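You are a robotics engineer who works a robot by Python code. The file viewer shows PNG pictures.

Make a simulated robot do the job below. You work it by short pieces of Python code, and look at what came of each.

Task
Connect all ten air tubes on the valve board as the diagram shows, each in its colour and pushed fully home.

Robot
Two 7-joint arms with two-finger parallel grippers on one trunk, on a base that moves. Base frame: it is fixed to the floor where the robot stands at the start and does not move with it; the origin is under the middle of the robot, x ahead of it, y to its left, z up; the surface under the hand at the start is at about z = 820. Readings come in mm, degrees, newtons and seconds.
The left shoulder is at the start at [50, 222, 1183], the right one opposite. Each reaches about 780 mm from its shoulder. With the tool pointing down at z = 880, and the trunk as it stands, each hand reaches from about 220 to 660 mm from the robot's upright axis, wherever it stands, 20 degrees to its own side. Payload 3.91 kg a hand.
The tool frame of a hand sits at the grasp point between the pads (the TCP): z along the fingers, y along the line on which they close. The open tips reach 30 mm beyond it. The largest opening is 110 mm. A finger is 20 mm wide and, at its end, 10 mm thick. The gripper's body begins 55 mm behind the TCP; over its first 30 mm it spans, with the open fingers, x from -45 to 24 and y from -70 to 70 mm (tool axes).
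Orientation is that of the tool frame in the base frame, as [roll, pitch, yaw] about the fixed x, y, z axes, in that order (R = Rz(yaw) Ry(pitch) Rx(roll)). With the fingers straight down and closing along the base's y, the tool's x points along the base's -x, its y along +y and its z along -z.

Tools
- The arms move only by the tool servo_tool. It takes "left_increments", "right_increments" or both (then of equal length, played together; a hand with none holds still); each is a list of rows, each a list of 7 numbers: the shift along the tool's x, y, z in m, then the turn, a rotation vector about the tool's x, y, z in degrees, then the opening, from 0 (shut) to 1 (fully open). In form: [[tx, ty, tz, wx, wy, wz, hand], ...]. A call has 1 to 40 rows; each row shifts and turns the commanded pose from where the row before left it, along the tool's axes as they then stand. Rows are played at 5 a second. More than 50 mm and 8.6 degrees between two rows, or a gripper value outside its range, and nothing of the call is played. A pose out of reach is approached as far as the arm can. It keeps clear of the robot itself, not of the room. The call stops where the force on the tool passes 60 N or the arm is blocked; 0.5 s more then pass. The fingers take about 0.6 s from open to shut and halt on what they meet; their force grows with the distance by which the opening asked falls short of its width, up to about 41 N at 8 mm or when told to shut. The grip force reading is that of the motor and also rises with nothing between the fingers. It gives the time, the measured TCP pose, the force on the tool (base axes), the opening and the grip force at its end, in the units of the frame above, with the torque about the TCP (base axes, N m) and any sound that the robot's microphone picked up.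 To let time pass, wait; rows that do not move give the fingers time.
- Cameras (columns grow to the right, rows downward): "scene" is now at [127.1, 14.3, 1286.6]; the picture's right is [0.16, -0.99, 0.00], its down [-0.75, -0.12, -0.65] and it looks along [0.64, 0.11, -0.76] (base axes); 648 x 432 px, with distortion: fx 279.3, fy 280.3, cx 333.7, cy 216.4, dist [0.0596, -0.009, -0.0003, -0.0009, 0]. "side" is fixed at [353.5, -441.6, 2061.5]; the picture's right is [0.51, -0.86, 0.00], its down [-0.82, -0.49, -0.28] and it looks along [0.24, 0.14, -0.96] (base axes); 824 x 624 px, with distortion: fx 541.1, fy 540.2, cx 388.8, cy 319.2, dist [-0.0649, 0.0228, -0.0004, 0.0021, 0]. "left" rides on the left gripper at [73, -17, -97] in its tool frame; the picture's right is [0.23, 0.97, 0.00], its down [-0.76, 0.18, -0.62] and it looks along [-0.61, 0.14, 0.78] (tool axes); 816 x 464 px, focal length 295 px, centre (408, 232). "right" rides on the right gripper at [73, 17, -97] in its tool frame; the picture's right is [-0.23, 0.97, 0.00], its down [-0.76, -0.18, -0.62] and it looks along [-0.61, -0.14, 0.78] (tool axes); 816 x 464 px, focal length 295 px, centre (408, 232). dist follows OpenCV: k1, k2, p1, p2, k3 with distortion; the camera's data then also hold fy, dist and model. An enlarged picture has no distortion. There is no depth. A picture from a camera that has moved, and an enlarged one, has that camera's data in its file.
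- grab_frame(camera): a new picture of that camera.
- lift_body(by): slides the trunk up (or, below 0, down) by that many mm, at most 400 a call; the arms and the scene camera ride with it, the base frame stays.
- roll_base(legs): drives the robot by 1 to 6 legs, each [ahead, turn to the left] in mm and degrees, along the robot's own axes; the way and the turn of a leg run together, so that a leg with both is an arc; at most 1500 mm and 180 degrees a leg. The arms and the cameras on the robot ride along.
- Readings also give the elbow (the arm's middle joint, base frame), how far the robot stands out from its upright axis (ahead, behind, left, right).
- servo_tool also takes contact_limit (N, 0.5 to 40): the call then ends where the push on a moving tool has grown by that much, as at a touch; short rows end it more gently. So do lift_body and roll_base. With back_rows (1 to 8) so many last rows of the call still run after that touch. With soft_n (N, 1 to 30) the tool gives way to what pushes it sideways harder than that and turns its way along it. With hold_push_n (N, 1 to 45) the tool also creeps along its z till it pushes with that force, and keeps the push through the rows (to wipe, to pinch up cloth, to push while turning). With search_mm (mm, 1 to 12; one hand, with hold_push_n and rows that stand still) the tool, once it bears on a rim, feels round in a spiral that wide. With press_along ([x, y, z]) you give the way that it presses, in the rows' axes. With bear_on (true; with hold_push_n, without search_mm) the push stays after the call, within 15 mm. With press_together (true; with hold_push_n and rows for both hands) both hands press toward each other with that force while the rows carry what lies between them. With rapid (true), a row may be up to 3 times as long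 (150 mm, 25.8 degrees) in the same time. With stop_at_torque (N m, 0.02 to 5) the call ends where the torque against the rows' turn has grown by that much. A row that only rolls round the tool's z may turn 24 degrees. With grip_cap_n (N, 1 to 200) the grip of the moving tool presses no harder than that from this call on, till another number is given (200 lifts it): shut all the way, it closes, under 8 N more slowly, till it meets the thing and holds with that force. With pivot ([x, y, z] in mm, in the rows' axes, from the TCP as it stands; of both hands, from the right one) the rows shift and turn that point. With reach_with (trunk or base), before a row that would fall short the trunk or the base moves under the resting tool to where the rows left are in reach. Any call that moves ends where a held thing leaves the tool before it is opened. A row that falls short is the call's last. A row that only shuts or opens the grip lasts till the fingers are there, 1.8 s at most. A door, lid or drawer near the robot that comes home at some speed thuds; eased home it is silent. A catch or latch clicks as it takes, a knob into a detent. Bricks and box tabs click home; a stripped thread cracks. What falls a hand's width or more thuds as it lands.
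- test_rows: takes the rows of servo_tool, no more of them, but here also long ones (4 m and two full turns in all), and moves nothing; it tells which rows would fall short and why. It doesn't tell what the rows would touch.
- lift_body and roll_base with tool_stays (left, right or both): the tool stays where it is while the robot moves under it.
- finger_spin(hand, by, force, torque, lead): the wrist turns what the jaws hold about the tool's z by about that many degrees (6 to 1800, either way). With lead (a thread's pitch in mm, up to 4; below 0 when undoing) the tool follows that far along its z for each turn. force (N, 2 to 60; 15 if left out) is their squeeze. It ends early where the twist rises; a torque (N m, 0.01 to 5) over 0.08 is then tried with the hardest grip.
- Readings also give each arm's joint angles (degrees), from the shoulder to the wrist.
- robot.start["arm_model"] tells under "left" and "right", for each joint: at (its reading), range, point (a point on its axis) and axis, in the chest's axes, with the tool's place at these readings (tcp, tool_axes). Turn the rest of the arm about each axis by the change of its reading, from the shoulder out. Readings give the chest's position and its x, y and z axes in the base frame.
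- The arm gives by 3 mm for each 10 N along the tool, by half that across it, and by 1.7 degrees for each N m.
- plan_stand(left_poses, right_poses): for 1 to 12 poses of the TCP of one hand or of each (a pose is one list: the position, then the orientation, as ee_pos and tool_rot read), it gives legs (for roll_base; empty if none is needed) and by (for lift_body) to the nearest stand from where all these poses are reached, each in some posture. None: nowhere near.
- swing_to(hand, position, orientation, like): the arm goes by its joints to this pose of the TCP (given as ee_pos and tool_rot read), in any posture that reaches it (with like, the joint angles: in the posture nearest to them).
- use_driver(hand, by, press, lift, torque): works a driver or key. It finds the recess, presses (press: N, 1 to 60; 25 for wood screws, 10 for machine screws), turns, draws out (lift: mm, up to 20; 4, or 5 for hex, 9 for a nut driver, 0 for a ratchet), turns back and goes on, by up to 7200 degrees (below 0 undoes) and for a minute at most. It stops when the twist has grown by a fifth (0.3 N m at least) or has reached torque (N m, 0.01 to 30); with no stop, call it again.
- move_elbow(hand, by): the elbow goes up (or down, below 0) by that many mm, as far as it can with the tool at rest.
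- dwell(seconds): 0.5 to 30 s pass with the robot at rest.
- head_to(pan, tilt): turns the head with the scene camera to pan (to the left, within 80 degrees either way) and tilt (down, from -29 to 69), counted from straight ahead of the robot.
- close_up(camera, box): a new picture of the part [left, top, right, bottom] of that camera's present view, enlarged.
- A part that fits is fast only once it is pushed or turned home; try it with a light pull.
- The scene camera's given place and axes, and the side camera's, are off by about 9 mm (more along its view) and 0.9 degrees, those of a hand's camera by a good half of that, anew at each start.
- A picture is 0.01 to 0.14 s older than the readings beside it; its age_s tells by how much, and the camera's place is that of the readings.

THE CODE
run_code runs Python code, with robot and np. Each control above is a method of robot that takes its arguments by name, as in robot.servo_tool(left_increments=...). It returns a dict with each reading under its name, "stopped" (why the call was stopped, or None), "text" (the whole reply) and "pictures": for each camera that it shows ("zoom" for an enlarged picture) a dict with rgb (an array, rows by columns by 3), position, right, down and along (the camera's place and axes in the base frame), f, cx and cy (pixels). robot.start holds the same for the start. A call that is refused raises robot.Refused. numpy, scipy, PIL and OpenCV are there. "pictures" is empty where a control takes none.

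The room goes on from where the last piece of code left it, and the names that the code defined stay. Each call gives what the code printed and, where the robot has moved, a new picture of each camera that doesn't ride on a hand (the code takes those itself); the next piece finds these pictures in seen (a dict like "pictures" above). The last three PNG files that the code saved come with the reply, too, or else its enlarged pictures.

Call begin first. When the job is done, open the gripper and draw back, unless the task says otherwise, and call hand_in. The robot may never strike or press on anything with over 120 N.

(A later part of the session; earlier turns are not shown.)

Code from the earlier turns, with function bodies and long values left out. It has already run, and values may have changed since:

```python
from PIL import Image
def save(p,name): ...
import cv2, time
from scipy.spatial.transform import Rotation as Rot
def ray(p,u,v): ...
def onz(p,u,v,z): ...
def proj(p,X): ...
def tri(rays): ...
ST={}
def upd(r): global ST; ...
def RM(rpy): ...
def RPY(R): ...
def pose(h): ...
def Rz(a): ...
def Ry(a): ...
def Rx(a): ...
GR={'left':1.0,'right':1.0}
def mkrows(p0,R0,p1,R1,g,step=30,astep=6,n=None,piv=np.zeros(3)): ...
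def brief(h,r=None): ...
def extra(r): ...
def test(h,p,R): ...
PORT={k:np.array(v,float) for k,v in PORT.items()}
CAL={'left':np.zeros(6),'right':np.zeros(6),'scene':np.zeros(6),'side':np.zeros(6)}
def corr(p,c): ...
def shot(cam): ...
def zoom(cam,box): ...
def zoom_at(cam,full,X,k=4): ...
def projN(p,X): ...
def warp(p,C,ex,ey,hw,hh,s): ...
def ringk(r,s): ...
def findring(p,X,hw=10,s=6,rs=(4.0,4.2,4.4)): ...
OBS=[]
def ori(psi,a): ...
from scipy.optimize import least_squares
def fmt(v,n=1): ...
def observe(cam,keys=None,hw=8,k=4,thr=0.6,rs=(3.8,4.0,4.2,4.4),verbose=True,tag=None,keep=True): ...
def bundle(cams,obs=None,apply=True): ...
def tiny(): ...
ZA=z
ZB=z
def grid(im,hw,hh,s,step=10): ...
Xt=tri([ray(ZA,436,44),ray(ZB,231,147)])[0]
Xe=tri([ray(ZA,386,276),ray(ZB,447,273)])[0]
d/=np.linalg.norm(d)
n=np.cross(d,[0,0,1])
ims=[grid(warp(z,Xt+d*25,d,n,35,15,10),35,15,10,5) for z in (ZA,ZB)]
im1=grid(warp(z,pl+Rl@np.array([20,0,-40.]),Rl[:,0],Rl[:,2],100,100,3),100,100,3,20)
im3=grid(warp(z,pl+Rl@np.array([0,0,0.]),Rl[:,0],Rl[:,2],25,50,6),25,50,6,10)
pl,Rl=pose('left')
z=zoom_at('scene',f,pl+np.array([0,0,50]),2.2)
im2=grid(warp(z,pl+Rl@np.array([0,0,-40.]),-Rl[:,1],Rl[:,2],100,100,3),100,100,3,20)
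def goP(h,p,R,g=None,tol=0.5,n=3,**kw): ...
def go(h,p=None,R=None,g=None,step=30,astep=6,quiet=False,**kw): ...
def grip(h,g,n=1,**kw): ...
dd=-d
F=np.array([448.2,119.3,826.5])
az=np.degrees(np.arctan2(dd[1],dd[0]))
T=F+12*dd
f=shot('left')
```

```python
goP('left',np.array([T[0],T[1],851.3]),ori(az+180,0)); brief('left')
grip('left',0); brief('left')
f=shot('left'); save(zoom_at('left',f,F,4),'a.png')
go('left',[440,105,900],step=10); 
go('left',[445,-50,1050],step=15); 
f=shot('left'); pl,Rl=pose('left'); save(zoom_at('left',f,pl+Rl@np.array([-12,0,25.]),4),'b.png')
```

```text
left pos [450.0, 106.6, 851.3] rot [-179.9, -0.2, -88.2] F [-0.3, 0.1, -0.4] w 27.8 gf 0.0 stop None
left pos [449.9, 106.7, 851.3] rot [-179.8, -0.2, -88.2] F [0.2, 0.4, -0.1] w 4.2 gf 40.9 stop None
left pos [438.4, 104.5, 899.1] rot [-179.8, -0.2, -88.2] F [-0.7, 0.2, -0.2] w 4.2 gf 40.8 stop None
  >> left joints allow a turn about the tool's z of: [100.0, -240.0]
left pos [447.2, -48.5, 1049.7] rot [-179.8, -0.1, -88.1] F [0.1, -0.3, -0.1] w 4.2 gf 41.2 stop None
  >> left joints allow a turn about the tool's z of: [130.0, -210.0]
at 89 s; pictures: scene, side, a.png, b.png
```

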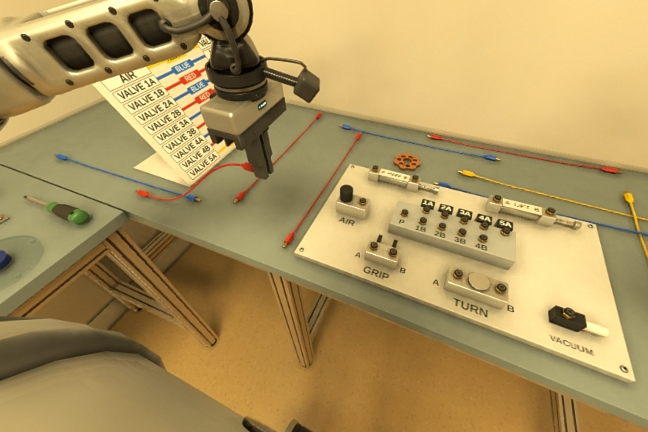

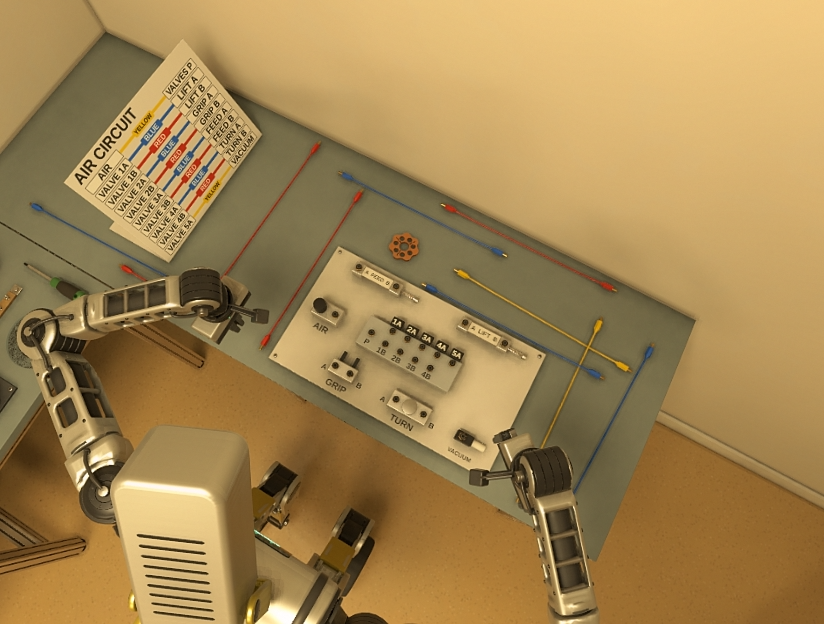

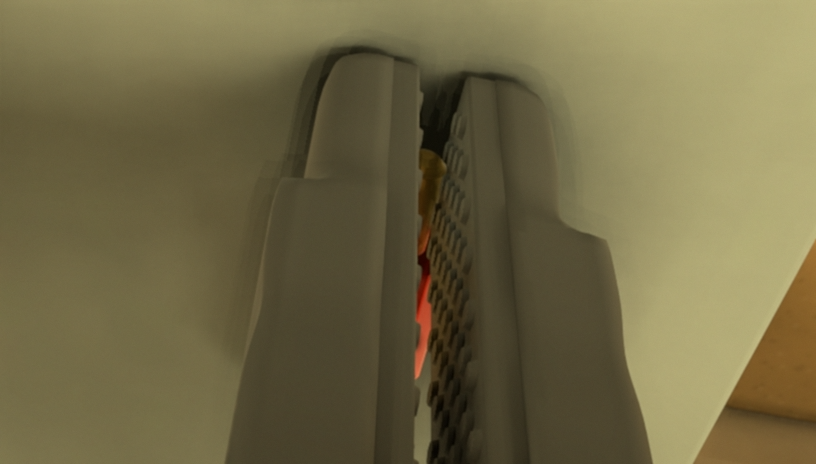

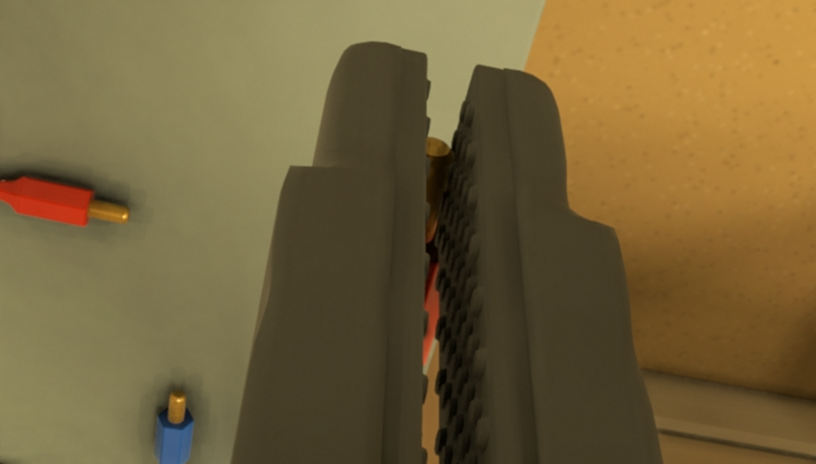

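```python
f=shot('scene'); save(zoom('scene',[110,110,330,257]),'a.png')
p0,R0=pose('left')
for dx in [1,1,1,1,-1,-1,-1,-1,-1,-1,1,1,0,0]:
    r=upd(robot.servo_tool(left_increments=[[0,dx/1000,0,0,0,0,0]])); print(dx,fmt(R0.T@(pose('left')[0]-p0)),ST['time'])
go('left',[460,-130,1200],step=15)
upd(robot.dwell(seconds=2))
robot.head_to(pan=25,tilt=35)
```

```text
1 [-0.7, 1.0, 1.1] 89.9
1 [0.3, 3.0, -0.7] 90.5
1 [0.2, 3.0, -0.8] 90.9
1 [-0.6, 2.0, -2.2] 91.4
-1 [-0.7, 2.0, -1.4] 92.0
-1 [-0.7, 2.0, -1.4] 92.4
-1 [0.3, 1.6, -0.7] 92.9
-1 [-0.2, -0.6, -0.5] 93.4
-1 [-1.1, -1.2, -1.2] 93.8
-1 [-0.8, -2.8, -0.3] 94.2
1 [-0.4, -1.9, 0.6] 94.7
1 [1.0, -0.4, 0.2] 95.3
0 [1.1, -0.4, 0.2] 95.6
0 [1.2, -0.4, 0.2] 95.9
left pos [458.8, -128.8, 1201.2] rot [-180.0, -0.2, -88.2] F [0.2, -0.3, -0.4] w 4.2 gf 41.2 stop None
  >> left joints allow a turn about the tool's z of: [140.0, -220.0]
at 102 s; pictures: scene, side, a.png
```

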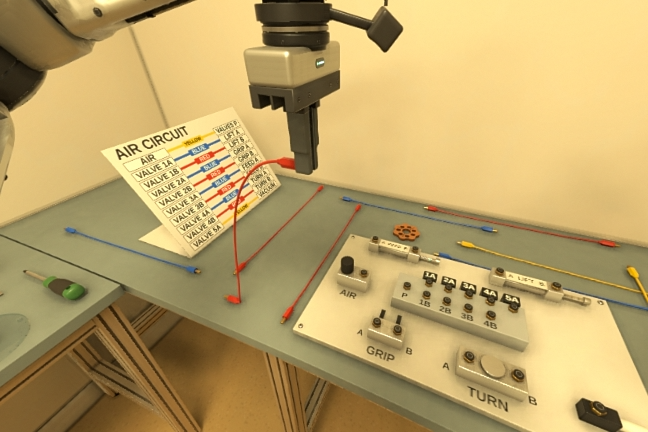

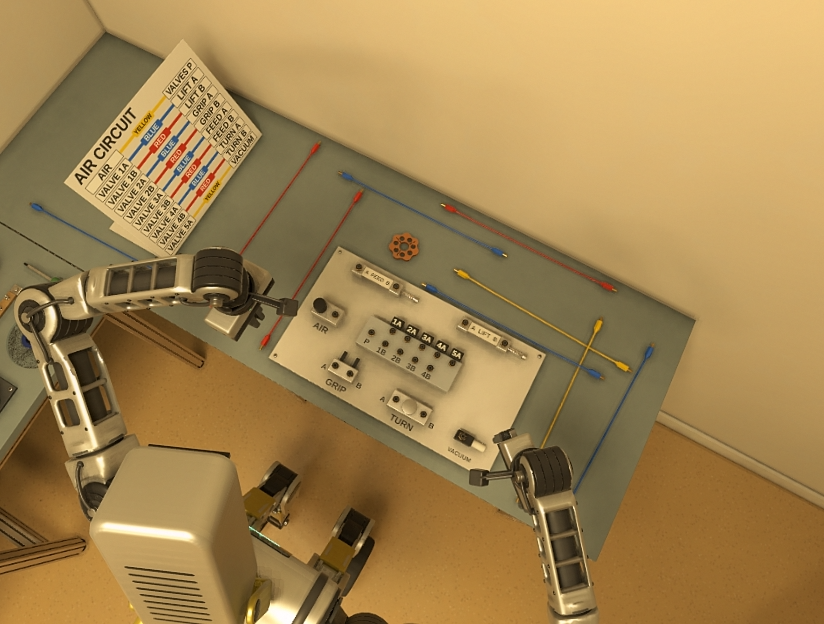

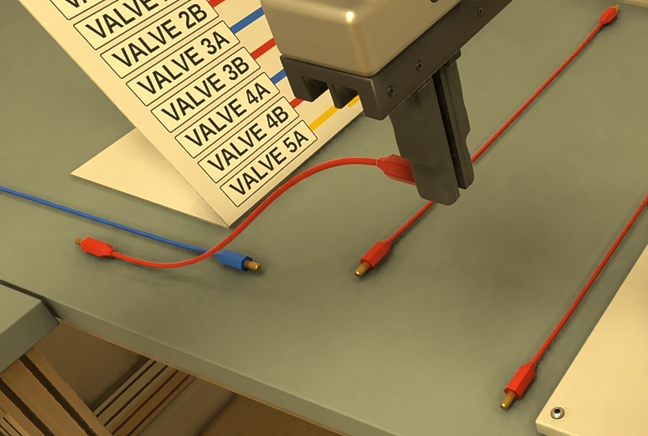

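```python
AM=robot.start['arm_model']
def chest(st=None):
    st=st or ST
    A=np.array(st['chest axes'],float).T; U,_,Vt=np.linalg.svd(A)
    return np.array(st['chest position'],float),U@Vt
def rodr(a,t):
    K=np.array([[0,-a[2],a[1]],[a[2],0,-a[0]],[-a[1],a[0],0]]); return np.eye(3)+np.sin(t)*K+(1-np.cos(t))*K@K
_A={h:dict(ax=[np.array(a)/np.linalg.norm(a) for a in AM[h]['axis']],pt=[np.array(a,float) for a in AM[h]['point']],at=np.array(AM[h]['at']),rg=np.array(AM[h]['range']),tcp=np.array(AM[h]['tcp']),R=np.array(AM[h]['tool_axes']).T) for h in('left','right')}
def fk(h,q,ch=None):
    m=_A[h]; t,R=ch or chest(); t=t.copy(); pts=[];axs=[]
    for i in range(7):
        pts.append(R@m['pt'][i]+t); axs.append(R@m['ax'][i])
        Q=rodr(m['ax'][i],np.radians(q[i]-m['at'][i]))
        t=t+R@(m['pt'][i]-Q@m['pt'][i]); R=R@Q
    return R@m['tcp']+t,R@m['R'],np.array(pts),np.array(axs)
def ik(h,p,R,q0,ch=None,it=60,pull=0.0):
    ch=ch or chest(); q=np.array(q0,float); rg=_A[h]['rg']
    for i in range(it):
        P,Q,pts,axs=fk(h,q,ch)
        e=np.r_[p-P,150*Rot.from_matrix(R@Q.T).as_rotvec()]
        if np.linalg.norm(e)<0.3: break
        J=np.vstack([np.cross(axs,P-pts).T,150*axs.T])
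        mg=np.minimum(q-rg[:,0],rg[:,1]-q); w=np.clip(mg/15,0.15,1)
        Jw=J*w; e=e*min(1,120/np.linalg.norm(e))
        dq=w*(Jw.T@np.linalg.solve(Jw@Jw.T+100*np.eye(6),e))
        q=np.clip(q+np.degrees(dq),rg[:,0]+1,rg[:,1]-1)
    return q,float(np.linalg.norm(e)),fk(h,q,ch)[2][3]
for h in('left','right'):
    P,Q,pts,_=fk(h,ST[h+'_joint angles']); print(P,pose(h)[0],pts[3],ST[h+'_elbow'],ST[h+'_joint angles'], np.linalg.norm(pts[3]-pts[1]),np.linalg.norm(pts[5]-pts[3]))
A_=30
def lean(lam,a=A_): return ori(lam+180,a)
ch=(np.array([170,-330,1183.]),np.eye(3))
for h,key,lam in [('left','1B',120),('left','1A',100),('left','AIR',150),('left','GA',140),('left','FA',80),('left','FB',80),('left','TA',170),('left','TB',180),('left','VAC',170),('right','LA',290),('right','LB',270),('right','P',210),('right','2A',270),('right','3B',240),('right','4A',290),('right','5A',300),('right','VAC',220),('right','TB',220)]:
    R=lean(lam); p=PORT[key]+np.array([0,0,12])-R[:,2]*22; s=''
    for q0 in ([90,40,-85,90,-90,90,0],[90,40,-85,90,-90,90,-150],[90,40,-85,90,-90,90,150],[90,40,-85,90,90,-90,0]):
        q,e,el=ik(h,p,R,q0,ch)
        if e<1: s+=' %s el%s'%(fmt(q,0),fmt(el,0))
    print(h,key,lam,s.replace('.0',''))
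```

```text
[ 458.7 -128.1 1200. ] [ 460.  -128.4 1201.2] [ 299.4   95.8 1298.8] [300.0, 96.0, 1300.5] [121.9, 45.6, -91.1, 100.6, -63.4, 106.4, -29.9] 298.30080795511464 288.66849585662993
[ 470.3 -639.7 1079. ] [ 470.7 -639.3 1080.1] [ 251.3 -813.8 1198.7] [250.1, -812.2, 1196.9] [95.9, 66.9, -80.3, 107.9, -82.9, 103.7, -97.6] 298.3172597839523 288.6425947387781
left 1B 120  [28, 18, -37, 113, -139, 91, 171] el[368, -26, 937] [72, 38, -91, 113, -117, 56, -161] el[454, 60, 1106] [28, 18, -37, 113, -139, 91, 171] el[368, -26, 937] [71, 38, -90, 113, 62, -56, 19] el[453, 60, 1103]
left 1A 100  [74, 35, -90, 97, -94, 54, 159] el[465, 47, 1112] [70, 35, -85, 97, -97, 58, 159] el[461, 46, 1097] [70, 35, -85, 97, 84, -57, -21] el[461, 46, 1099]
left AIR 150  [86, 57, -109, 125, -130, 52, -128] el[395, 133, 1163] [71, 59, -93, 125, -130, 58, -134] el[381, 137, 1127] [9, 11, -8, 125, -158, 102, 170] el[284, -54, 897] [70, 59, -91, 125, 50, -58, 45] el[380, 137, 1124]
left GA 140  [84, 50, -116, 141, -145, 59, -114] el[422, 110, 1154] [67, 54, -98, 141, -144, 66, -124] el[396, 120, 1106] [-5, 10, -20, 141, -163, 103, 171] el[215, -61, 888] [66, 54, -97, 141, 36, -66, 55] el[394, 120, 1102]
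left FA 80  [74, 33, -82, 54, -70, 77, 96] el[472, 36, 1113] [73, 32, -79, 55, -73, 78, 96] el[471, 35, 1108] [73, 32, -80, 55, 108, -78, -84] el[471, 35, 1109]
left FB 80  [74, 22, -83, 54, -74, 73, 106] el[494, -16, 1108] [73, 21, -79, 54, -77, 74, 106] el[493, -17, 1102] [73, 21, -80, 54, 104, -74, -74] el[493, -17, 1103]
left TA 170  [89, -0, -113, 118, -131, 82, -63] el[517, -128, 1169] [76, 4, -104, 118, -138, 92, -72] el[509, -107, 1108] [74, 5, -103, 118, 40, -94, 106] el[506, -104, 1097]
left TB 180  [88, -16, -111, 100, -122, 85, -57] el[501, -206, 1168] [78, -12, -104, 100, -131, 94, -64] el[499, -190, 1116] [75, -12, -102, 100, 46, -96, 114] el[496, -187, 1103]
left VAC 170 
right LA 290  [75, 19, -82, 42, -71, 81, 89] el[500, -629, 1113] [75, 19, -80, 42, -73, 82, 89] el[499, -629, 1110] [75, 19, -80, 42, 107, -82, -91] el[499, -629, 1110]
right LB 270  [73, 37, -82, 56, -70, 73, 102] el[460, -715, 1114] [72, 37, -78, 56, -73, 74, 103] el[459, -714, 1109] [72, 37, -79, 56, 108, -74, -78] el[459, -715, 1110]
right P 210  [89, 11, -110, 104, -128, 61, -102] el[516, -588, 1170] [77, 13, -98, 104, -133, 70, -110] el[506, -602, 1115] [76, 14, -97, 104, 46, -71, 69] el[504, -603, 1108]
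right 2A 270  [73, 31, -88, 91, -88, 58, 145] el[475, -687, 1108] [70, 31, -83, 91, -91, 61, 145] el[471, -686, 1094] [70, 31, -84, 91, 90, -61, -35] el[472, -686, 1095]
right 3B 240  [29, 24, -37, 114, -134, 89, 171] el[367, -663, 948] [72, 42, -91, 114, -115, 54, -165] el[441, -738, 1109] [29, 24, -38, 114, -134, 89, 171] el[367, -663, 948] [70, 42, -89, 114, 64, -55, 15] el[440, -738, 1105]
right 4A 290  [72, 36, -84, 83, -75, 71, 111] el[461, -712, 1109] [70, 36, -82, 83, -77, 73, 111] el[459, -711, 1102] [71, 36, -82, 83, 103, -72, -69] el[459, -712, 1103]
right 5A 300  [73, 37, -84, 78, -72, 78, 95] el[458, -717, 1113] [72, 37, -82, 78, -74, 79, 96] el[457, -717, 1107] [72, 37, -82, 78, 107, -79, -84] el[457, -717, 1108]
right VAC 220  [80, 83, -112, 138, -130, 43, -152] el[274, -845, 1166] [64, 83, -95, 138, -129, 44, -154] el[268, -845, 1158] [-14, 41, 2, 138, -131, 84, 171] el[184, -746, 959] [63, 83, -94, 138, 51, -44, 26] el[268, -845, 1157]
right TB 220  [83, 59, -115, 141, -143, 55, -122] el[389, -797, 1155] [66, 61, -97, 141, -141, 61, -130] el[367, -803, 1116] [-5, 16, -14, 141, -156, 101, 171] el[215, -627, 894] [65, 61, -95, 141, 39, -61, 49] el[365, -803, 1113]
at 102 s; pictures: none, as the robot has not moved
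```

```python
go('left',[440,-150,1290],step=15,quiet=True)
upd(robot.roll_base(legs=[[-85,0]])); print(ST['robot x, y, heading'])
def swing(h,p,R,q0,quiet=False):
    q,e,el=ik(h,np.array(p,float),R,q0)
    if not quiet: print('ik',fmt(q,0),round(e,1),fmt(el,0))
    r=upd(robot.swing_to(hand=h,position=[float(x) for x in p],orientation=[float(x) for x in RPY(R)],like=[float(x) for x in q]))
    if not quiet or r['stopped']: brief(h); print(ST[h+'_joint angles']); extra(r)
    return r
go('right',[330,-640,1120],ori(-40,0),quiet=True)
swing('right',[310,-560,1060],lean(270),[80,45,-80,100,95,-70,-40])
go('left',[320,-200,1290],ori(180,0),step=15,astep=3,quiet=True)
go('left',[300,-200,1280],ori(270,0),step=15,astep=3)
robot.head_to(pan=0,tilt=45)
```

```text
[-19.7, -325.8, 0.5]
ik [81.0, 82.0, -72.0, 126.0, 116.0, -77.0, -46.0] 0.3 [93.0, -841.0, 1180.0]
right pos [309.9, -559.7, 1060.5] rot [-179.8, 29.8, -89.9] F [0.8, -0.3, 0.1] w 110.0 gf 0.1 stop None
[71.6, 81.6, -62.2, 126.6, 114.5, -77.9, -45.5]
left pos [299.6, -199.4, 1277.5] rot [179.6, 0.0, 89.9] F [0.5, 0.2, -0.4] w 4.2 gf 40.6 stop None
  >> left joints allow a turn about the tool's z of: [340.0, -30.0]
at 127 s; pictures: scene, side
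```

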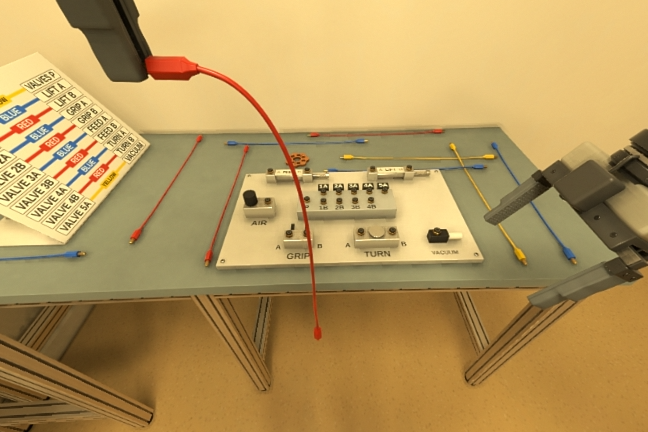

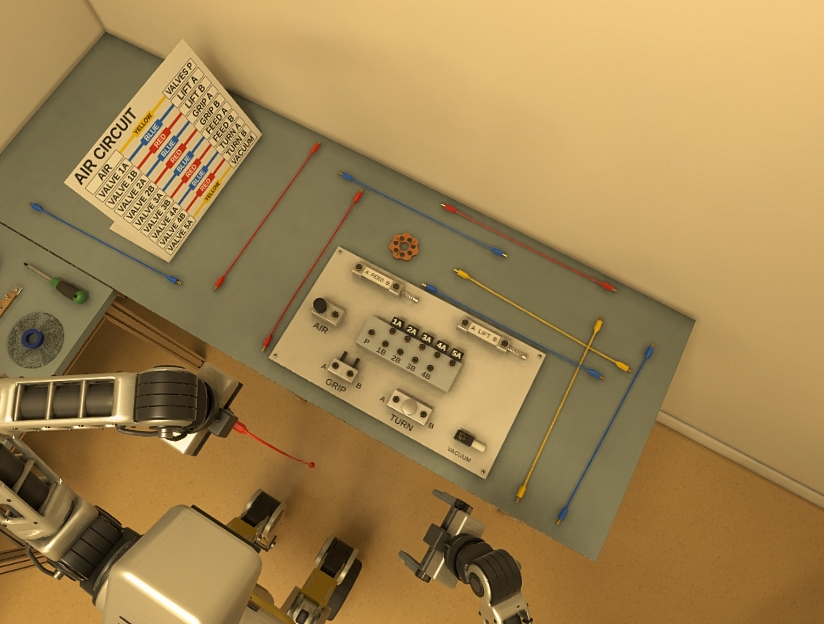

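```python
def cmask(rgb,col):
    r,g,b=[rgb[...,i].astype(np.float32) for i in range(3)]
    if col=='red': return (r>2.0*g+5)&(r>60)
    if col=='blue': return (b>1.05*r+3)&(b>0.9*g)&(b>35)
    if col=='yellow': return (b<0.22*g+2)&(g>0.58*r)&(g<0.9*r)&(r>90)
for i in range(8):
    z=zoom('scene',[264,297,372,369]); m=cmask(z['rgb'],'red').astype(np.uint8); dt=cv2.distanceTransform(m,cv2.DIST_L2,3)
    ys,xs=np.nonzero(dt>0.7*dt.max()); print(ST['time'],round(xs.mean(),1),round(ys.mean(),1))
    upd(robot.dwell(seconds=0.5))
save(z,'a.png')
def fitcam(cam,obs):
    def res(c):
        out=[]
        for o in obs:
            q=corr(o['p'],c); X=PORT[o['key']]
            out.append((projN(q,X)-o['uv'])*np.linalg.norm(X-q['position'])/q['f'])
        out.append(c*np.array([.1,.1,.05,.8,.8,.8])); return np.concatenate(out)
    s=least_squares(res,CAL[cam],loss='soft_l1'); r=s.fun[:-6].reshape(-1,2)
    print(cam,fmt(s.x,2),'rms',np.sqrt((r**2).mean()),len(obs)); CAL[cam]=s.x
    return r
f=shot('scene'); im=f['rgb'].copy()
z=zoom('scene',[210,150,490,280]); im=z['rgb'].copy()
for k,X in PORT.items(): cv2.circle(im,tuple(int(v) for v in proj(z,X)),2,(0,255,255),-1)
Image.fromarray(im).save('b.png')
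z=zoom('side',[260,230,560,490]); im=z['rgb'].copy()
for k,X in PORT.items(): cv2.circle(im,tuple(int(v) for v in proj(z,X)),2,(0,255,255),-1)
Image.fromarray(im).save('c.png')
```

```text
125.2 330.4 199.7
128.2 332.9 193.7
128.8 333.1 193.4
129.3 333.1 193.8
129.8 333.1 193.8
130.3 333.1 193.4
130.8 333.1 193.5
131.3 333.1 193.4
at 132 s; pictures: scene, side, a.png, b.png, c.png
```

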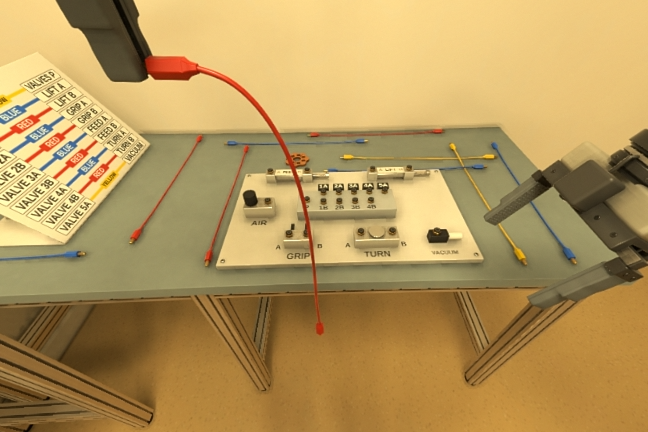

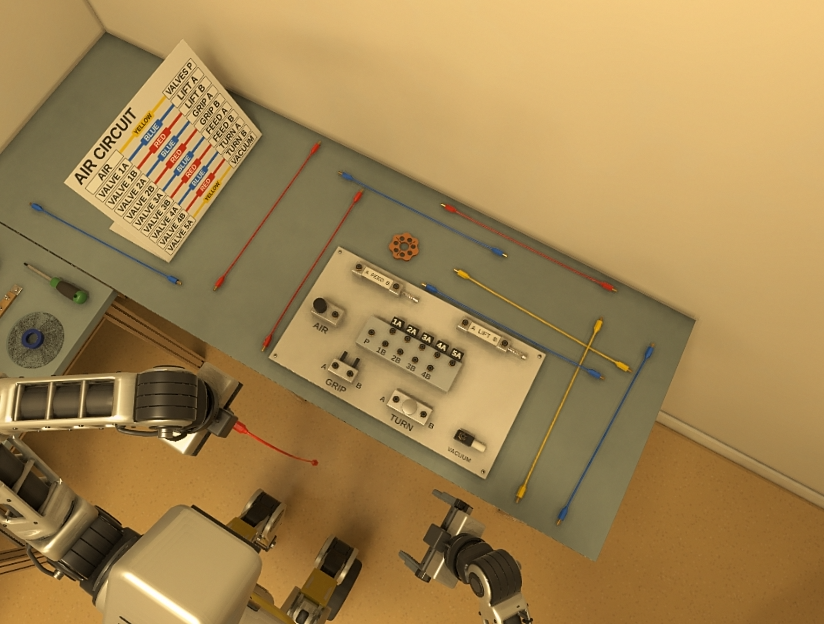

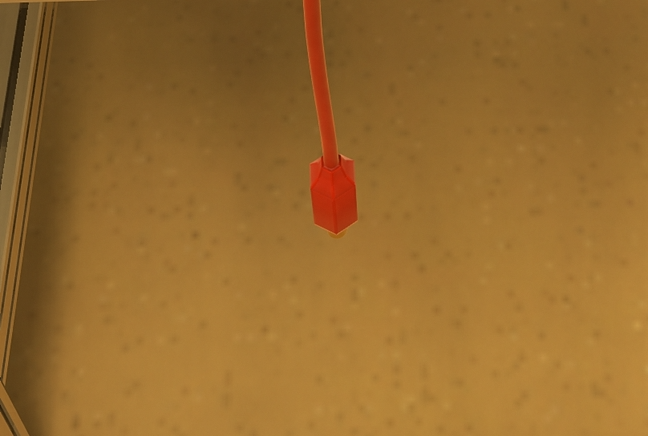

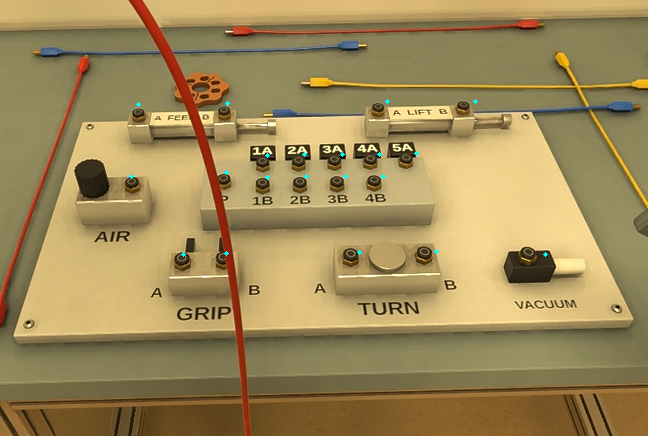

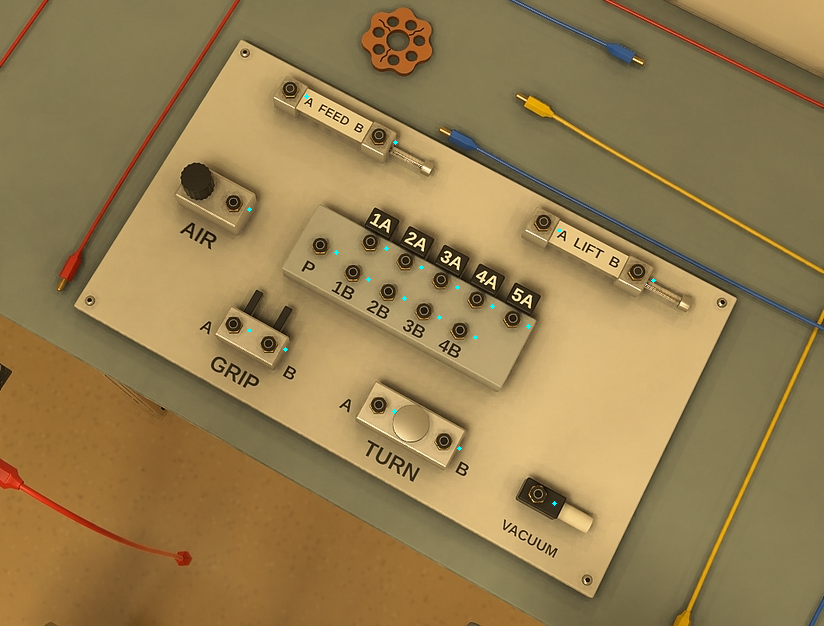

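```python
n0=len(OBS)
observe('side',hw=19,k=6,thr=0.45,rs=(3.8,4.0)); 
observe('scene',hw=18,k=6,thr=0.5,rs=(3.8,4.0))
r=fitcam('side',[o for o in OBS if o['cam']=='side']); print(np.abs(r).max())
upd(robot.head_to(pan=25,tilt=30)); observe('scene',hw=18,k=6,thr=0.5,rs=(3.8,4.0))
upd(robot.head_to(pan=0,tilt=55)); observe('scene',hw=18,k=6,thr=0.5,rs=(3.8,4.0))
r=fitcam('scene',[o for o in OBS if o['cam']=='scene']); print(np.abs(r).max())
def blob(p,col,near=None,rad=1e9):
    m=cmask(p['rgb'],col).astype(np.uint8); dt=cv2.distanceTransform(m,cv2.DIST_L2,3)
    if near is not None:
        yy,xx=np.mgrid[:m.shape[0],:m.shape[1]]; dt=dt*(np.hypot(xx-near[0],yy-near[1])<rad)
    j,i=np.unravel_index(np.argmax(dt),dt.shape)
    lab=cv2.connectedComponents((dt>0.7*dt.max()).astype(np.uint8))[1]
    ys,xs=np.nonzero(lab==lab[j,i]); return np.array([xs.mean(),ys.mean()]),dt.max()
fs=shot('scene'); fd=shot('side')
z1=zoom_at('scene',fs,np.array([310,-340,900.]),4); z2=zoom('side',[290,440,340,480])
b1,_=blob(z1,'red'); b2,_=blob(z2,'red',proj(z2,np.array([310,-340,900.])),150); print(b1,b2)
HP,res_=tri([ray(z1,*b1),ray(z2,*b2)]); print(HP,res_); tiny()
```

```text
side {'AIR': [-1.9, 17.7], 'P': [-1.7, 16.8], '1B': [-1.8, 16.5], '2B': [-1.6, 16.4], '3B': [-1.5, 16.4], '4B': [-1.2, 16.4], '1A': [-1.7, 16.7], '2A': [-1.4, 16.8], '3A': [-1.3, 16.6], '4A': [-1.0, 16.5], '5A': [-0.9, 16.5], 'GA': [-2.8, 17.0], 'GB': [-3.3, 16.5], 'TA': [-1.9, 16.2], 'TB': [-1.4, 15.6], 'VAC': [0.3, 16.8], 'FA': [-1.3, 18.8], 'FB': [-1.0, 17.9], 'LA': [-0.2, 17.1], 'LB': [0.9, 16.9]}
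scene {'AIR': [-7.3, -1.0], 'P': [-7.6, 3.0], '1B': [-6.7, 4.8], '2B': [-6.2, 6.5], '3B': [-5.3, 8.2], '4B': [-4.7, 9.9], '1A': [-8.5, 4.9], '2A': [-7.7, 6.8], '3A': [-6.8, 8.4], '4A': [-6.3, 10.0], '5A': [-5.7, 11.6], 'GA': [-3.1, 1.6], 'GB': [-3.8, 2.9], 'TA': [-0.8, 8.2], 'TB': [0.2, 10.4], 'VAC': [3.7, 14.5], 'FA': [-13.4, -1.0], 'FB': [-12.0, 3.5], 'LA': [-9.6, 11.2], 'LB': [-5.9, 14.6]}
side [5.77, -1.82, 3.73, -0.43, 0.46, 0.25] rms 0.40315043247231647 20
1.6788207954863963
scene {'AIR': [4.0, 9.3], 'P': [3.8, 11.7], '2B': [4.8, 13.7], '3B': [5.6, 14.6], '4B': [6.2, 15.5], '2A': [4.1, 13.8], '3A': [4.9, 14.7], '4A': [5.4, 15.6], '5A': [6.0, 16.4], 'GA': [5.9, 11.0], 'GB': [5.1, 11.8], 'TA': [7.8, 14.7], 'TB': [8.7, 15.8], 'VAC': [12.1, 18.0], 'FA': [1.0, 9.4], 'FB': [2.1, 12.0], 'LA': [4.4, 16.1], 'LB': [7.9, 17.3]}
scene {'AIR': [-14.9, -0.7], 'P': [-15.2, 4.2], '1B': [17.8, 7.1], '2B': [18.5, 9.2], '3B': [19.3, 11.2], '4B': [20.0, 13.2], '1A': [-16.3, 6.2], '2A': [-15.5, 8.4], '3A': [-14.6, 10.3], '4A': [-14.1, 12.2], '5A': [-13.6, 14.0], 'GA': [-9.9, 2.2], 'GB': [-10.6, 3.8], 'TA': [-7.6, 9.9], 'TB': [-6.6, 12.8], 'VAC': [-2.9, 17.6], 'FB': [-20.0, 4.7], 'LA': [-18.3, 13.7], 'LB': [-14.5, 17.9]}
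scene [7.99, -3.95, -25.13, -0.14, -0.19, 0.7] rms 4.255619166801023 57
22.55666930439394
[245.7 292.9] [411.5 312.5]
[ 299.2 -304.5  853.3] [1.3516516835668362, 1.3516516835667738]
at 134 s; pictures: scene, side, t.png
```

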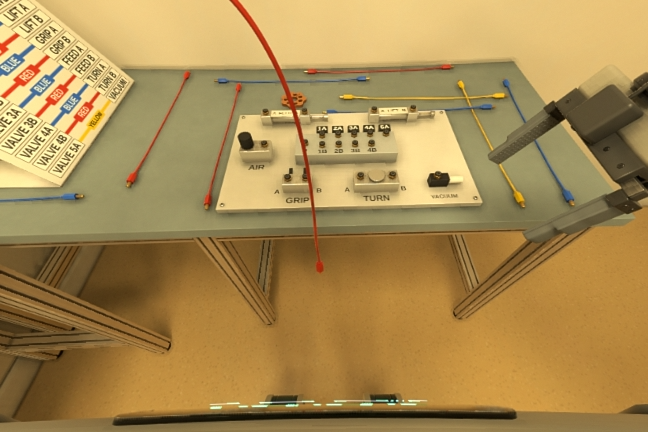

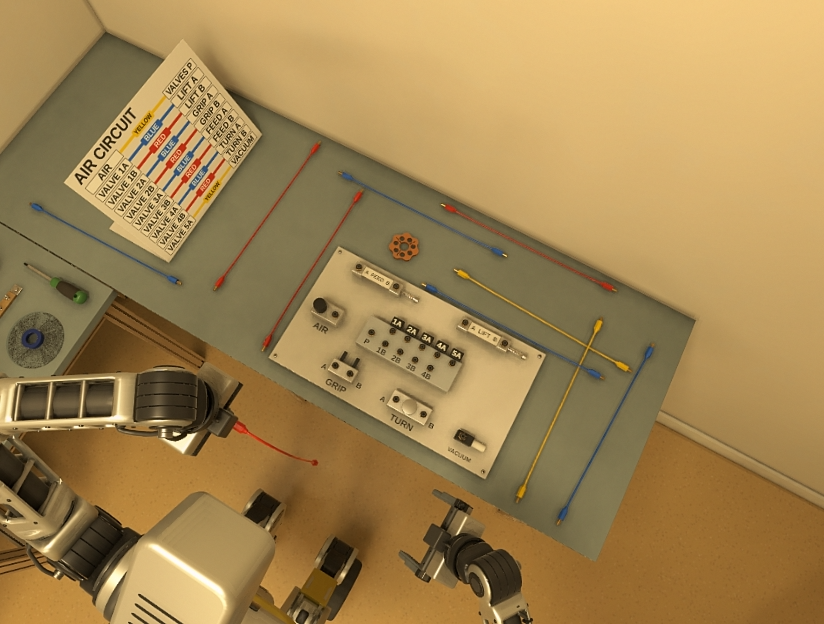

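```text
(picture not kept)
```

```python
so=[o for o in OBS if o['cam']=='scene']; r=fitcam('scene',so); so=[o for o,e in zip(so,r) if np.abs(e).max()<5]; fitcam('scene',so)
sa,ca=np.sin(np.radians(A_)),np.cos(np.radians(A_))
DT=np.array([sa,0,ca]); TT=np.array([ca,0,-sa])
FT=34*DT-9*TT
z1=corr(z1['raw'],CAL['scene']); HP,res_=tri([ray(z1,*b1),ray(z2,*b2)]); print(HP,res_)
R=lean(270); Fh=HP+np.array([0,0,-11.])
V=[]
for off in ([35,-50,-25],[-35,-50,-25]):
    go('right',Fh+off-R@FT,R,g=0.5,quiet=True); upd(robot.dwell(seconds=0.5))
    f=shot('right'); V.append(zoom_at('right',f,HP,3.5))
save(f,'a.png'); save(V[0],'b.png'); save(V[1],'c.png'); brief('right')
```

```text
scene [7.99, -3.95, -25.13, -0.14, -0.19, 0.7] rms 4.255619108521222 57
scene [7.88, -4.11, -25.35, -0.15, -0.19, 0.71] rms 0.5518042471486663 53
[ 299.2 -304.4  853.4] [1.2881723943004857, 1.288172394300453]
right pos [265.1, -363.2, 848.8] rot [179.9, 30.1, -90.0] F [-0.7, 1.1, -0.4] w 54.6 gf 0.2 stop None
at 139 s; pictures: scene, side, a.png, b.png, c.png
```

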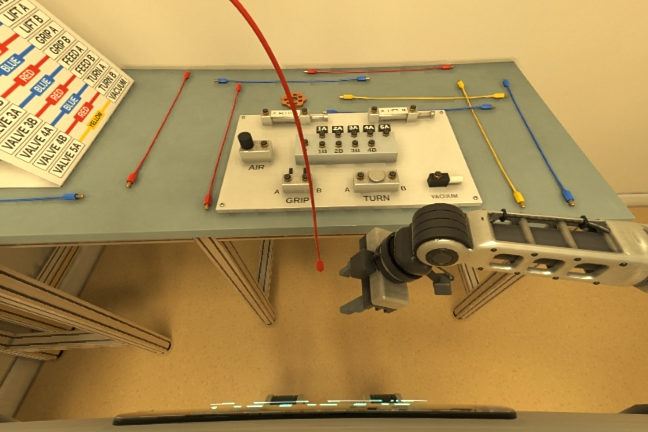

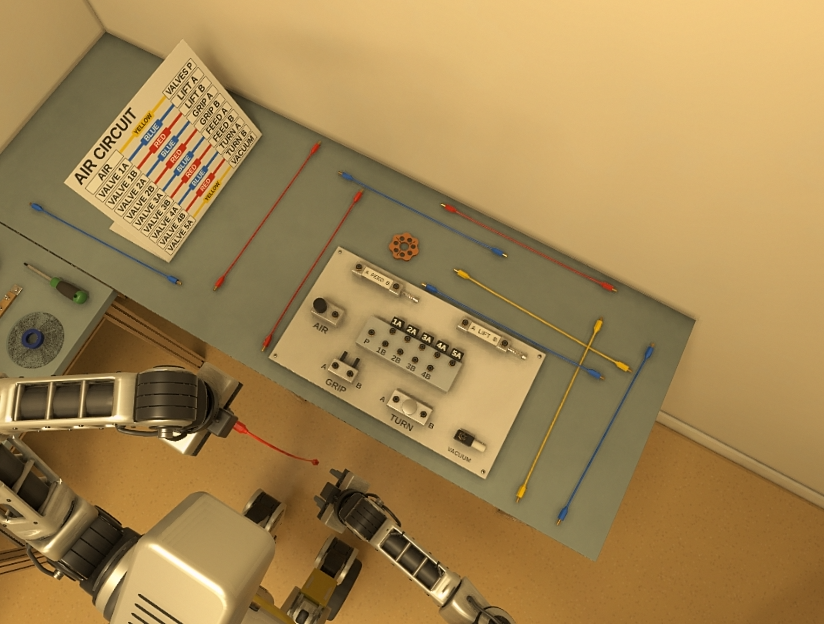

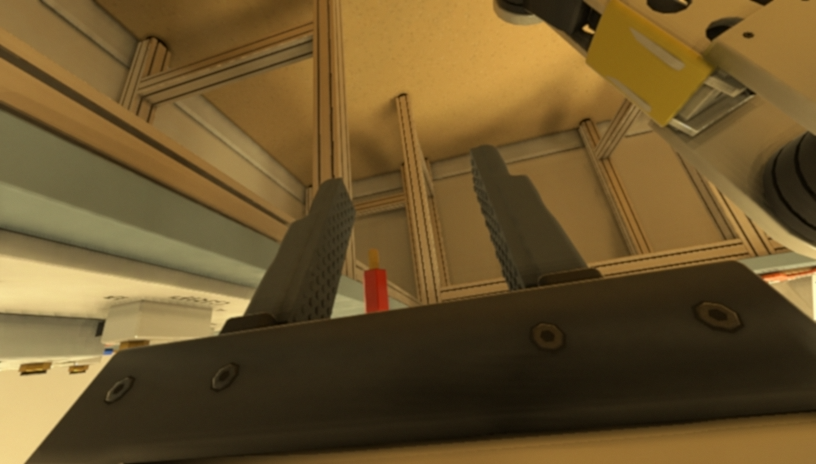

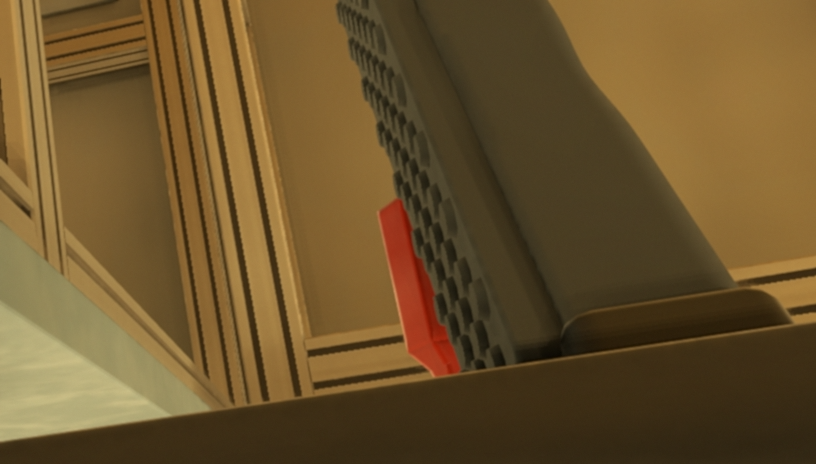

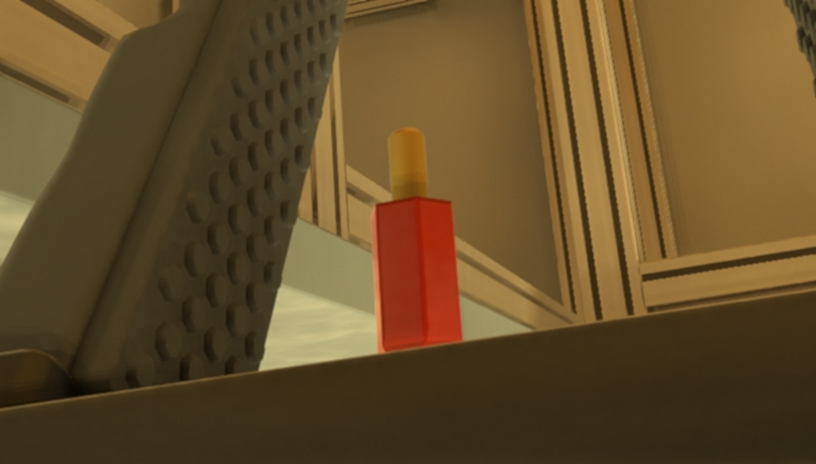

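```python
def basis(d,ref=np.array([1.,0,0])):
    e1=ref-d*(ref@d)
    if np.linalg.norm(e1)<0.3: e1=np.array([0,0,1.])-d*d[2]
    e1/=np.linalg.norm(e1); return e1,np.cross(d,e1)
def plugparts(F,d,roll,stem=False,ref=np.array([1.,0,0])):
    e1,e2=basis(d,ref)
    def ring(s,r,n):
        a=np.radians(roll)+np.arange(n)*2*np.pi/n
        return F+s*d+r*(np.cos(a)[:,None]*e1+np.sin(a)[:,None]*e2)
    P=[np.vstack([ring(0,6.93,6),ring(-22,6.93,6),ring(-24.8,4.5,6)]),np.vstack([ring(-24.8,4.4,6),ring(-30,2.9,6)]),np.vstack([ring(-30,2,12),ring(-42,2,12)])]
    if stem: P.append(np.vstack([ring(0,3,16),ring(11.5,3,16),ring(13,1.8,16)]))
    return P
def hull(uv):
    i=cv2.convexHull(uv.astype(np.float32),returnPoints=False)[:,0]; return uv[i]
def sdist(H,pts):
    a=H;b=np.roll(H,-1,0);e=b-a;L2=(e**2).sum(1)+1e-9
    w=pts[:,None,:]-a[None]; t=np.clip((w*e).sum(2)/L2,0,1); dd=np.linalg.norm(w-t[...,None]*e,axis=2).min(1)
    cr=e[None,:,0]*w[...,1]-e[None,:,1]*w[...,0]; ins=(cr>=0).all(1)|(cr<=0).all(1)
    return np.where(ins,-dd,dd)
def sil(p,parts,pts): return np.min([sdist(hull(projN(p,P)),pts) for P in parts],0)
def handboxes(h):
    p,R=pose(h); w=ST[h+'_gripper_width']/2; B=[]
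    def box(x,y,z): return np.array([[a,b,c] for a in x for b in y for c in z],float)@R.T+p
    for s in(1,-1):
        B.append(box((-10.5,10.5),(s*(w-0.3),s*(w+10.5)),(4,30.3))); B.append(box((-11,11),(s*(w-0.3),s*(w+15)),(-55,6)))
    B.append(box((-25,25),(-53,53),(-75,-54)))
    return B
def view(cam,X,k=3.5,occ=()):
    f=shot(cam); z=zoom_at(cam,f,X,k); z['occ']=sum([handboxes(h) for h in occ],[]); z['cam']=cam; return z
def edgepts(p,col,F,d,rad=14):
    m=cmask(cv2.GaussianBlur(p['rgb'],(0,0),0.8),col).astype(np.uint8)
    m=cv2.morphologyEx(m,cv2.MORPH_CLOSE,np.ones((3,3),np.uint8))
    cs=cv2.findContours(m,cv2.RETR_EXTERNAL,cv2.CHAIN_APPROX_NONE)[0]
    cs=[c[:,0] for c in cs if len(c)>25]
    if not cs: return np.zeros((0,2)),1
    pts=np.vstack(cs).astype(float); sc=p['f']/((F-p['position'])@p['along']); H,W=m.shape
    a,b=projN(p,np.array([F+6*d,F-24*d])); keep=sdist(np.array([a,b,b+1e-3]),pts)<rad*sc
    keep&=(pts[:,0]>2)&(pts[:,0]<W-3)&(pts[:,1]>2)&(pts[:,1]<H-3)
    for B in p.get('occ',[]):
        if ((B-p['position'])@p['along']).min()>5: keep&=sdist(hull(projN(p,B)),pts)>1.2*sc
    pts=pts[keep]; return pts[::max(1,len(pts)//150)],sc
def fitplug(views,col,F0,d0,sig_d=0.3,shift=('scene','side'),verbose=True,roll0=None):
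    F=np.array(F0,float); d=np.array(d0,float); roll=0; e1,e2=basis(np.array(d0,float)); ref=e1
    stem=(col=='yellow')
    for it,rad in enumerate((16,11)):
        E=[edgepts(p,col,F,d,rad) for p in views]
        def unpack(x):
            dd=np.array(d0)+x[3]*e1+x[4]*e2; return x[:3],dd/np.linalg.norm(dd),x[5]
        def res(x):
            F_,d_,r_=unpack(x); parts=plugparts(F_,d_,r_,stem,ref); out=[]
            for i,(p,(pts,sc)) in enumerate(zip(views,E)):
                ex=x[6+3*i:9+3*i]; sh=p.get('cam') in shift
                if len(pts): out.append(sil(p,parts,pts+ex[:2]*sc)/sc-ex[2])
                out.append(np.array([ex[0]*(0.15 if sh else 3),ex[1]*(0.15 if sh else 3),ex[2]*2]))
            out.append(x[3:5]*0.2/sig_d); out.append((x[:3]-F0)*0.01)
            return np.concatenate(out)
        best=None
        for r0 in ((0,20,40) if it==0 else (roll,)):
            x0=np.r_[F,(d/(d@d0))@e1,(d/(d@d0))@e2,r0,np.zeros(3*len(views))]
            s=least_squares(res,x0,loss='cauchy' if it else 'soft_l1',f_scale=0.3 if it else 0.6,x_scale=np.r_[1,1,1,.05,.05,10,np.ones(3*len(views))],max_nfev=40,diff_step=None)
            if best is None or s.cost<best.cost: best=s
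        F,d,roll=unpack(best.x)
    parts=plugparts(F,d,roll,True,ref); ims=[]; q=[]
    for i,(p,(pts,sc)) in enumerate(zip(views,E)):
        ex=best.x[6+3*i:9+3*i]; im=p['rgb'].copy()
        e=np.abs(sil(p,parts[:4 if stem else 3],pts+ex[:2]*sc)/sc-ex[2]) if len(pts) else np.array([9.])
        q.append((len(pts),round(float(np.median(e)),2),round(float((e<0.5).mean()),2),fmt(ex,1)))
        for P in parts: cv2.polylines(im,[np.round(hull(projN(p,P))-ex[:2]*sc).astype(np.int32)],True,(0,255,255),1)
        c=projN(p,F-10*d); hw=int(34*sc); M=np.array([[110/hw,0,110-c[0]*110/hw],[0,110/hw,110-c[1]*110/hw]])
        ims.append(cv2.warpAffine(im,M,(220,220),flags=cv2.INTER_AREA))
    if verbose: print('fit F',fmt(F),'d',fmt(d,3),'roll',round(roll%60),q)
    return dict(F=F,d=d,roll=roll,im=np.hstack(ims),q=q,ref=ref)
V=[]
for off in ([-40,-45,30],[40,-45,30]):
    go('right',Fh+off-R@FT,R,g=1,quiet=True)
    V.append(view('right',HP,3.5,('right',)))
V.append(view('scene',HP,6))
t=time.time(); fit=fitplug(V,'red',Fh,np.array([0,0,-1.])); print(time.time()-t)
Image.fromarray(fit['im']).save('a.png'); save(V[1],'b.png')
```

```text
fit F [296.3, -306.0, 850.8] d [-0.014, 0.003, -1.0] roll 57 [(150, 0.08, 0.96, [-0.0, -0.0, -0.3]), (164, 0.07, 1.0, [0.0, 1.0, -0.1]), (218, 0.1, 0.98, [-1.0, -0.0, -0.3])]
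5.448441743850708
at 142 s; pictures: scene, side, a.png, b.png
```

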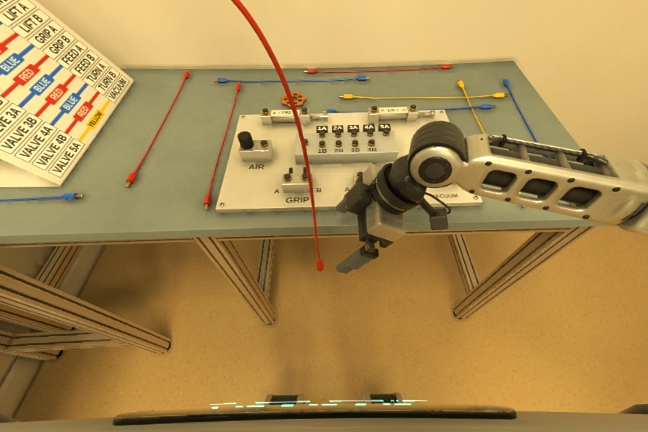

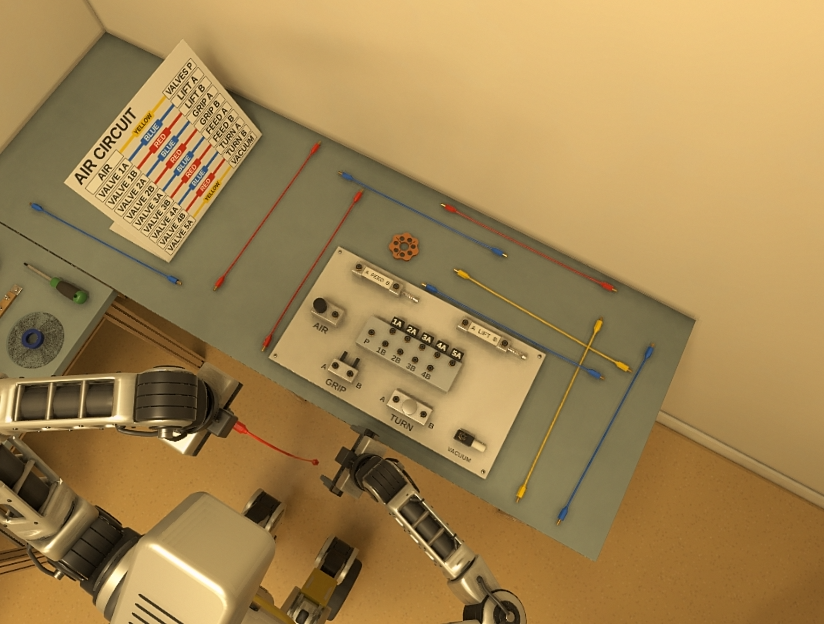

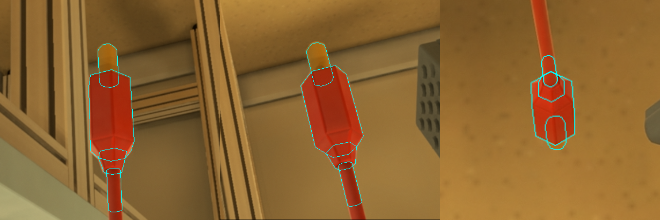

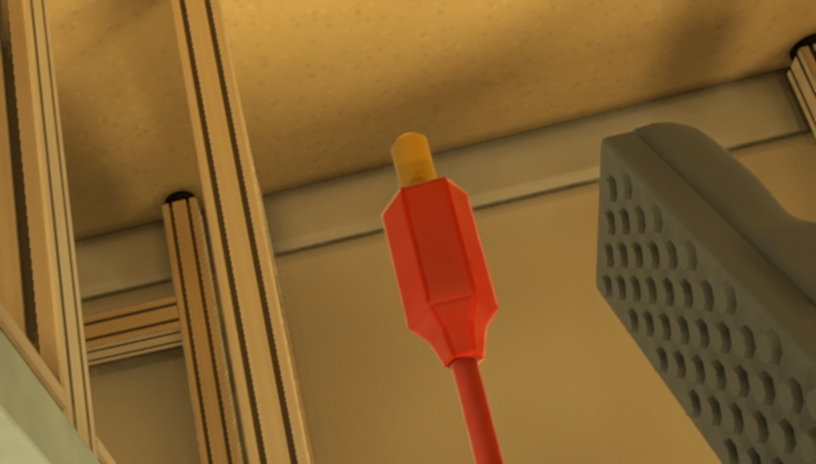

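```python
def graspR(fit,lam):
    d=fit['d']; e1,e2=basis(d,fit['ref']); best=None
    want=lean(lam)[:,1]
    for k in range(6):
        a=np.radians(fit['roll']+30+60*k); y=np.cos(a)*e1+np.sin(a)*e2
        if best is None or y@want>best@want: best=y
    y=best; t=np.cross(y,d)
    return np.stack([t,y,d],1)@np.stack([TT,np.array([0,1.,0]),DT],1).T
def lamof(R): t=R@TT; return np.degrees(np.arctan2(t[1],t[0]))%360
Rg=graspR(fit,255); print(lamof(Rg),RPY(Rg),np.linalg.det(Rg))
pg=fit['F']-Rg@FT
go('right',pg+Rg@TT*45,Rg,g=1,quiet=True)
go('right',pg+Rg@TT*40,Rg,g=0.36,quiet=True)
v1=view('right',fit['F'],3.5,('right',))
goP('right',pg,Rg,tol=1.0,n=2,step=10); brief('right')
v2=view('right',fit['F'],3.5,('right',))
fit2=fitplug([V[0],V[1],v1,v2,view('scene',fit['F'],6,('right',))],'red',fit['F'],fit['d'])
p,R=pose('right'); print('in tool',R.T@(fit2['F']-p),FT,fmt(R.T@fit2['d'],3))
Image.fromarray(fit2['im']).save('a.png')
grip('right',0); brief('right')
v3=view('right',fit['F'],3.5,('right',)); save(v3,'b.png'); save(view('scene',fit['F'],6),'c.png')
```

```text
242.77867550938618 [ 179.1   29.8 -117.7] 1.0
right pos [292.8, -313.4, 884.3] rot [179.1, 30.0, -117.7] F [0.2, -0.5, 0.3] w 39.6 gf 0.2 stop None
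fit F [296.4, -307.4, 850.3] d [-0.011, -0.001, -1.0] roll 56 [(224, 0.08, 0.95, [-0.6, -1.1, -0.3]), (163, 0.06, 1.0, [-0.0, -0.2, -0.2]), (171, 0.06, 1.0, [0.1, 0.1, -0.3]), (190, 0.07, 0.97, [0.5, -1.7, -0.4]), (0, 9.0, 0.0, [0.0, 0.0, 0.0])]
in tool [10.9 -0.9 32.9] [ 9.2  0.  33.9] [0.505, -0.004, 0.863]
right pos [292.5, -314.0, 884.2] rot [179.0, 30.2, -117.9] F [-0.6, -0.9, -0.3] w 11.2 gf 41.1 stop None
at 147 s; pictures: scene, side, a.png, b.png, c.png
```

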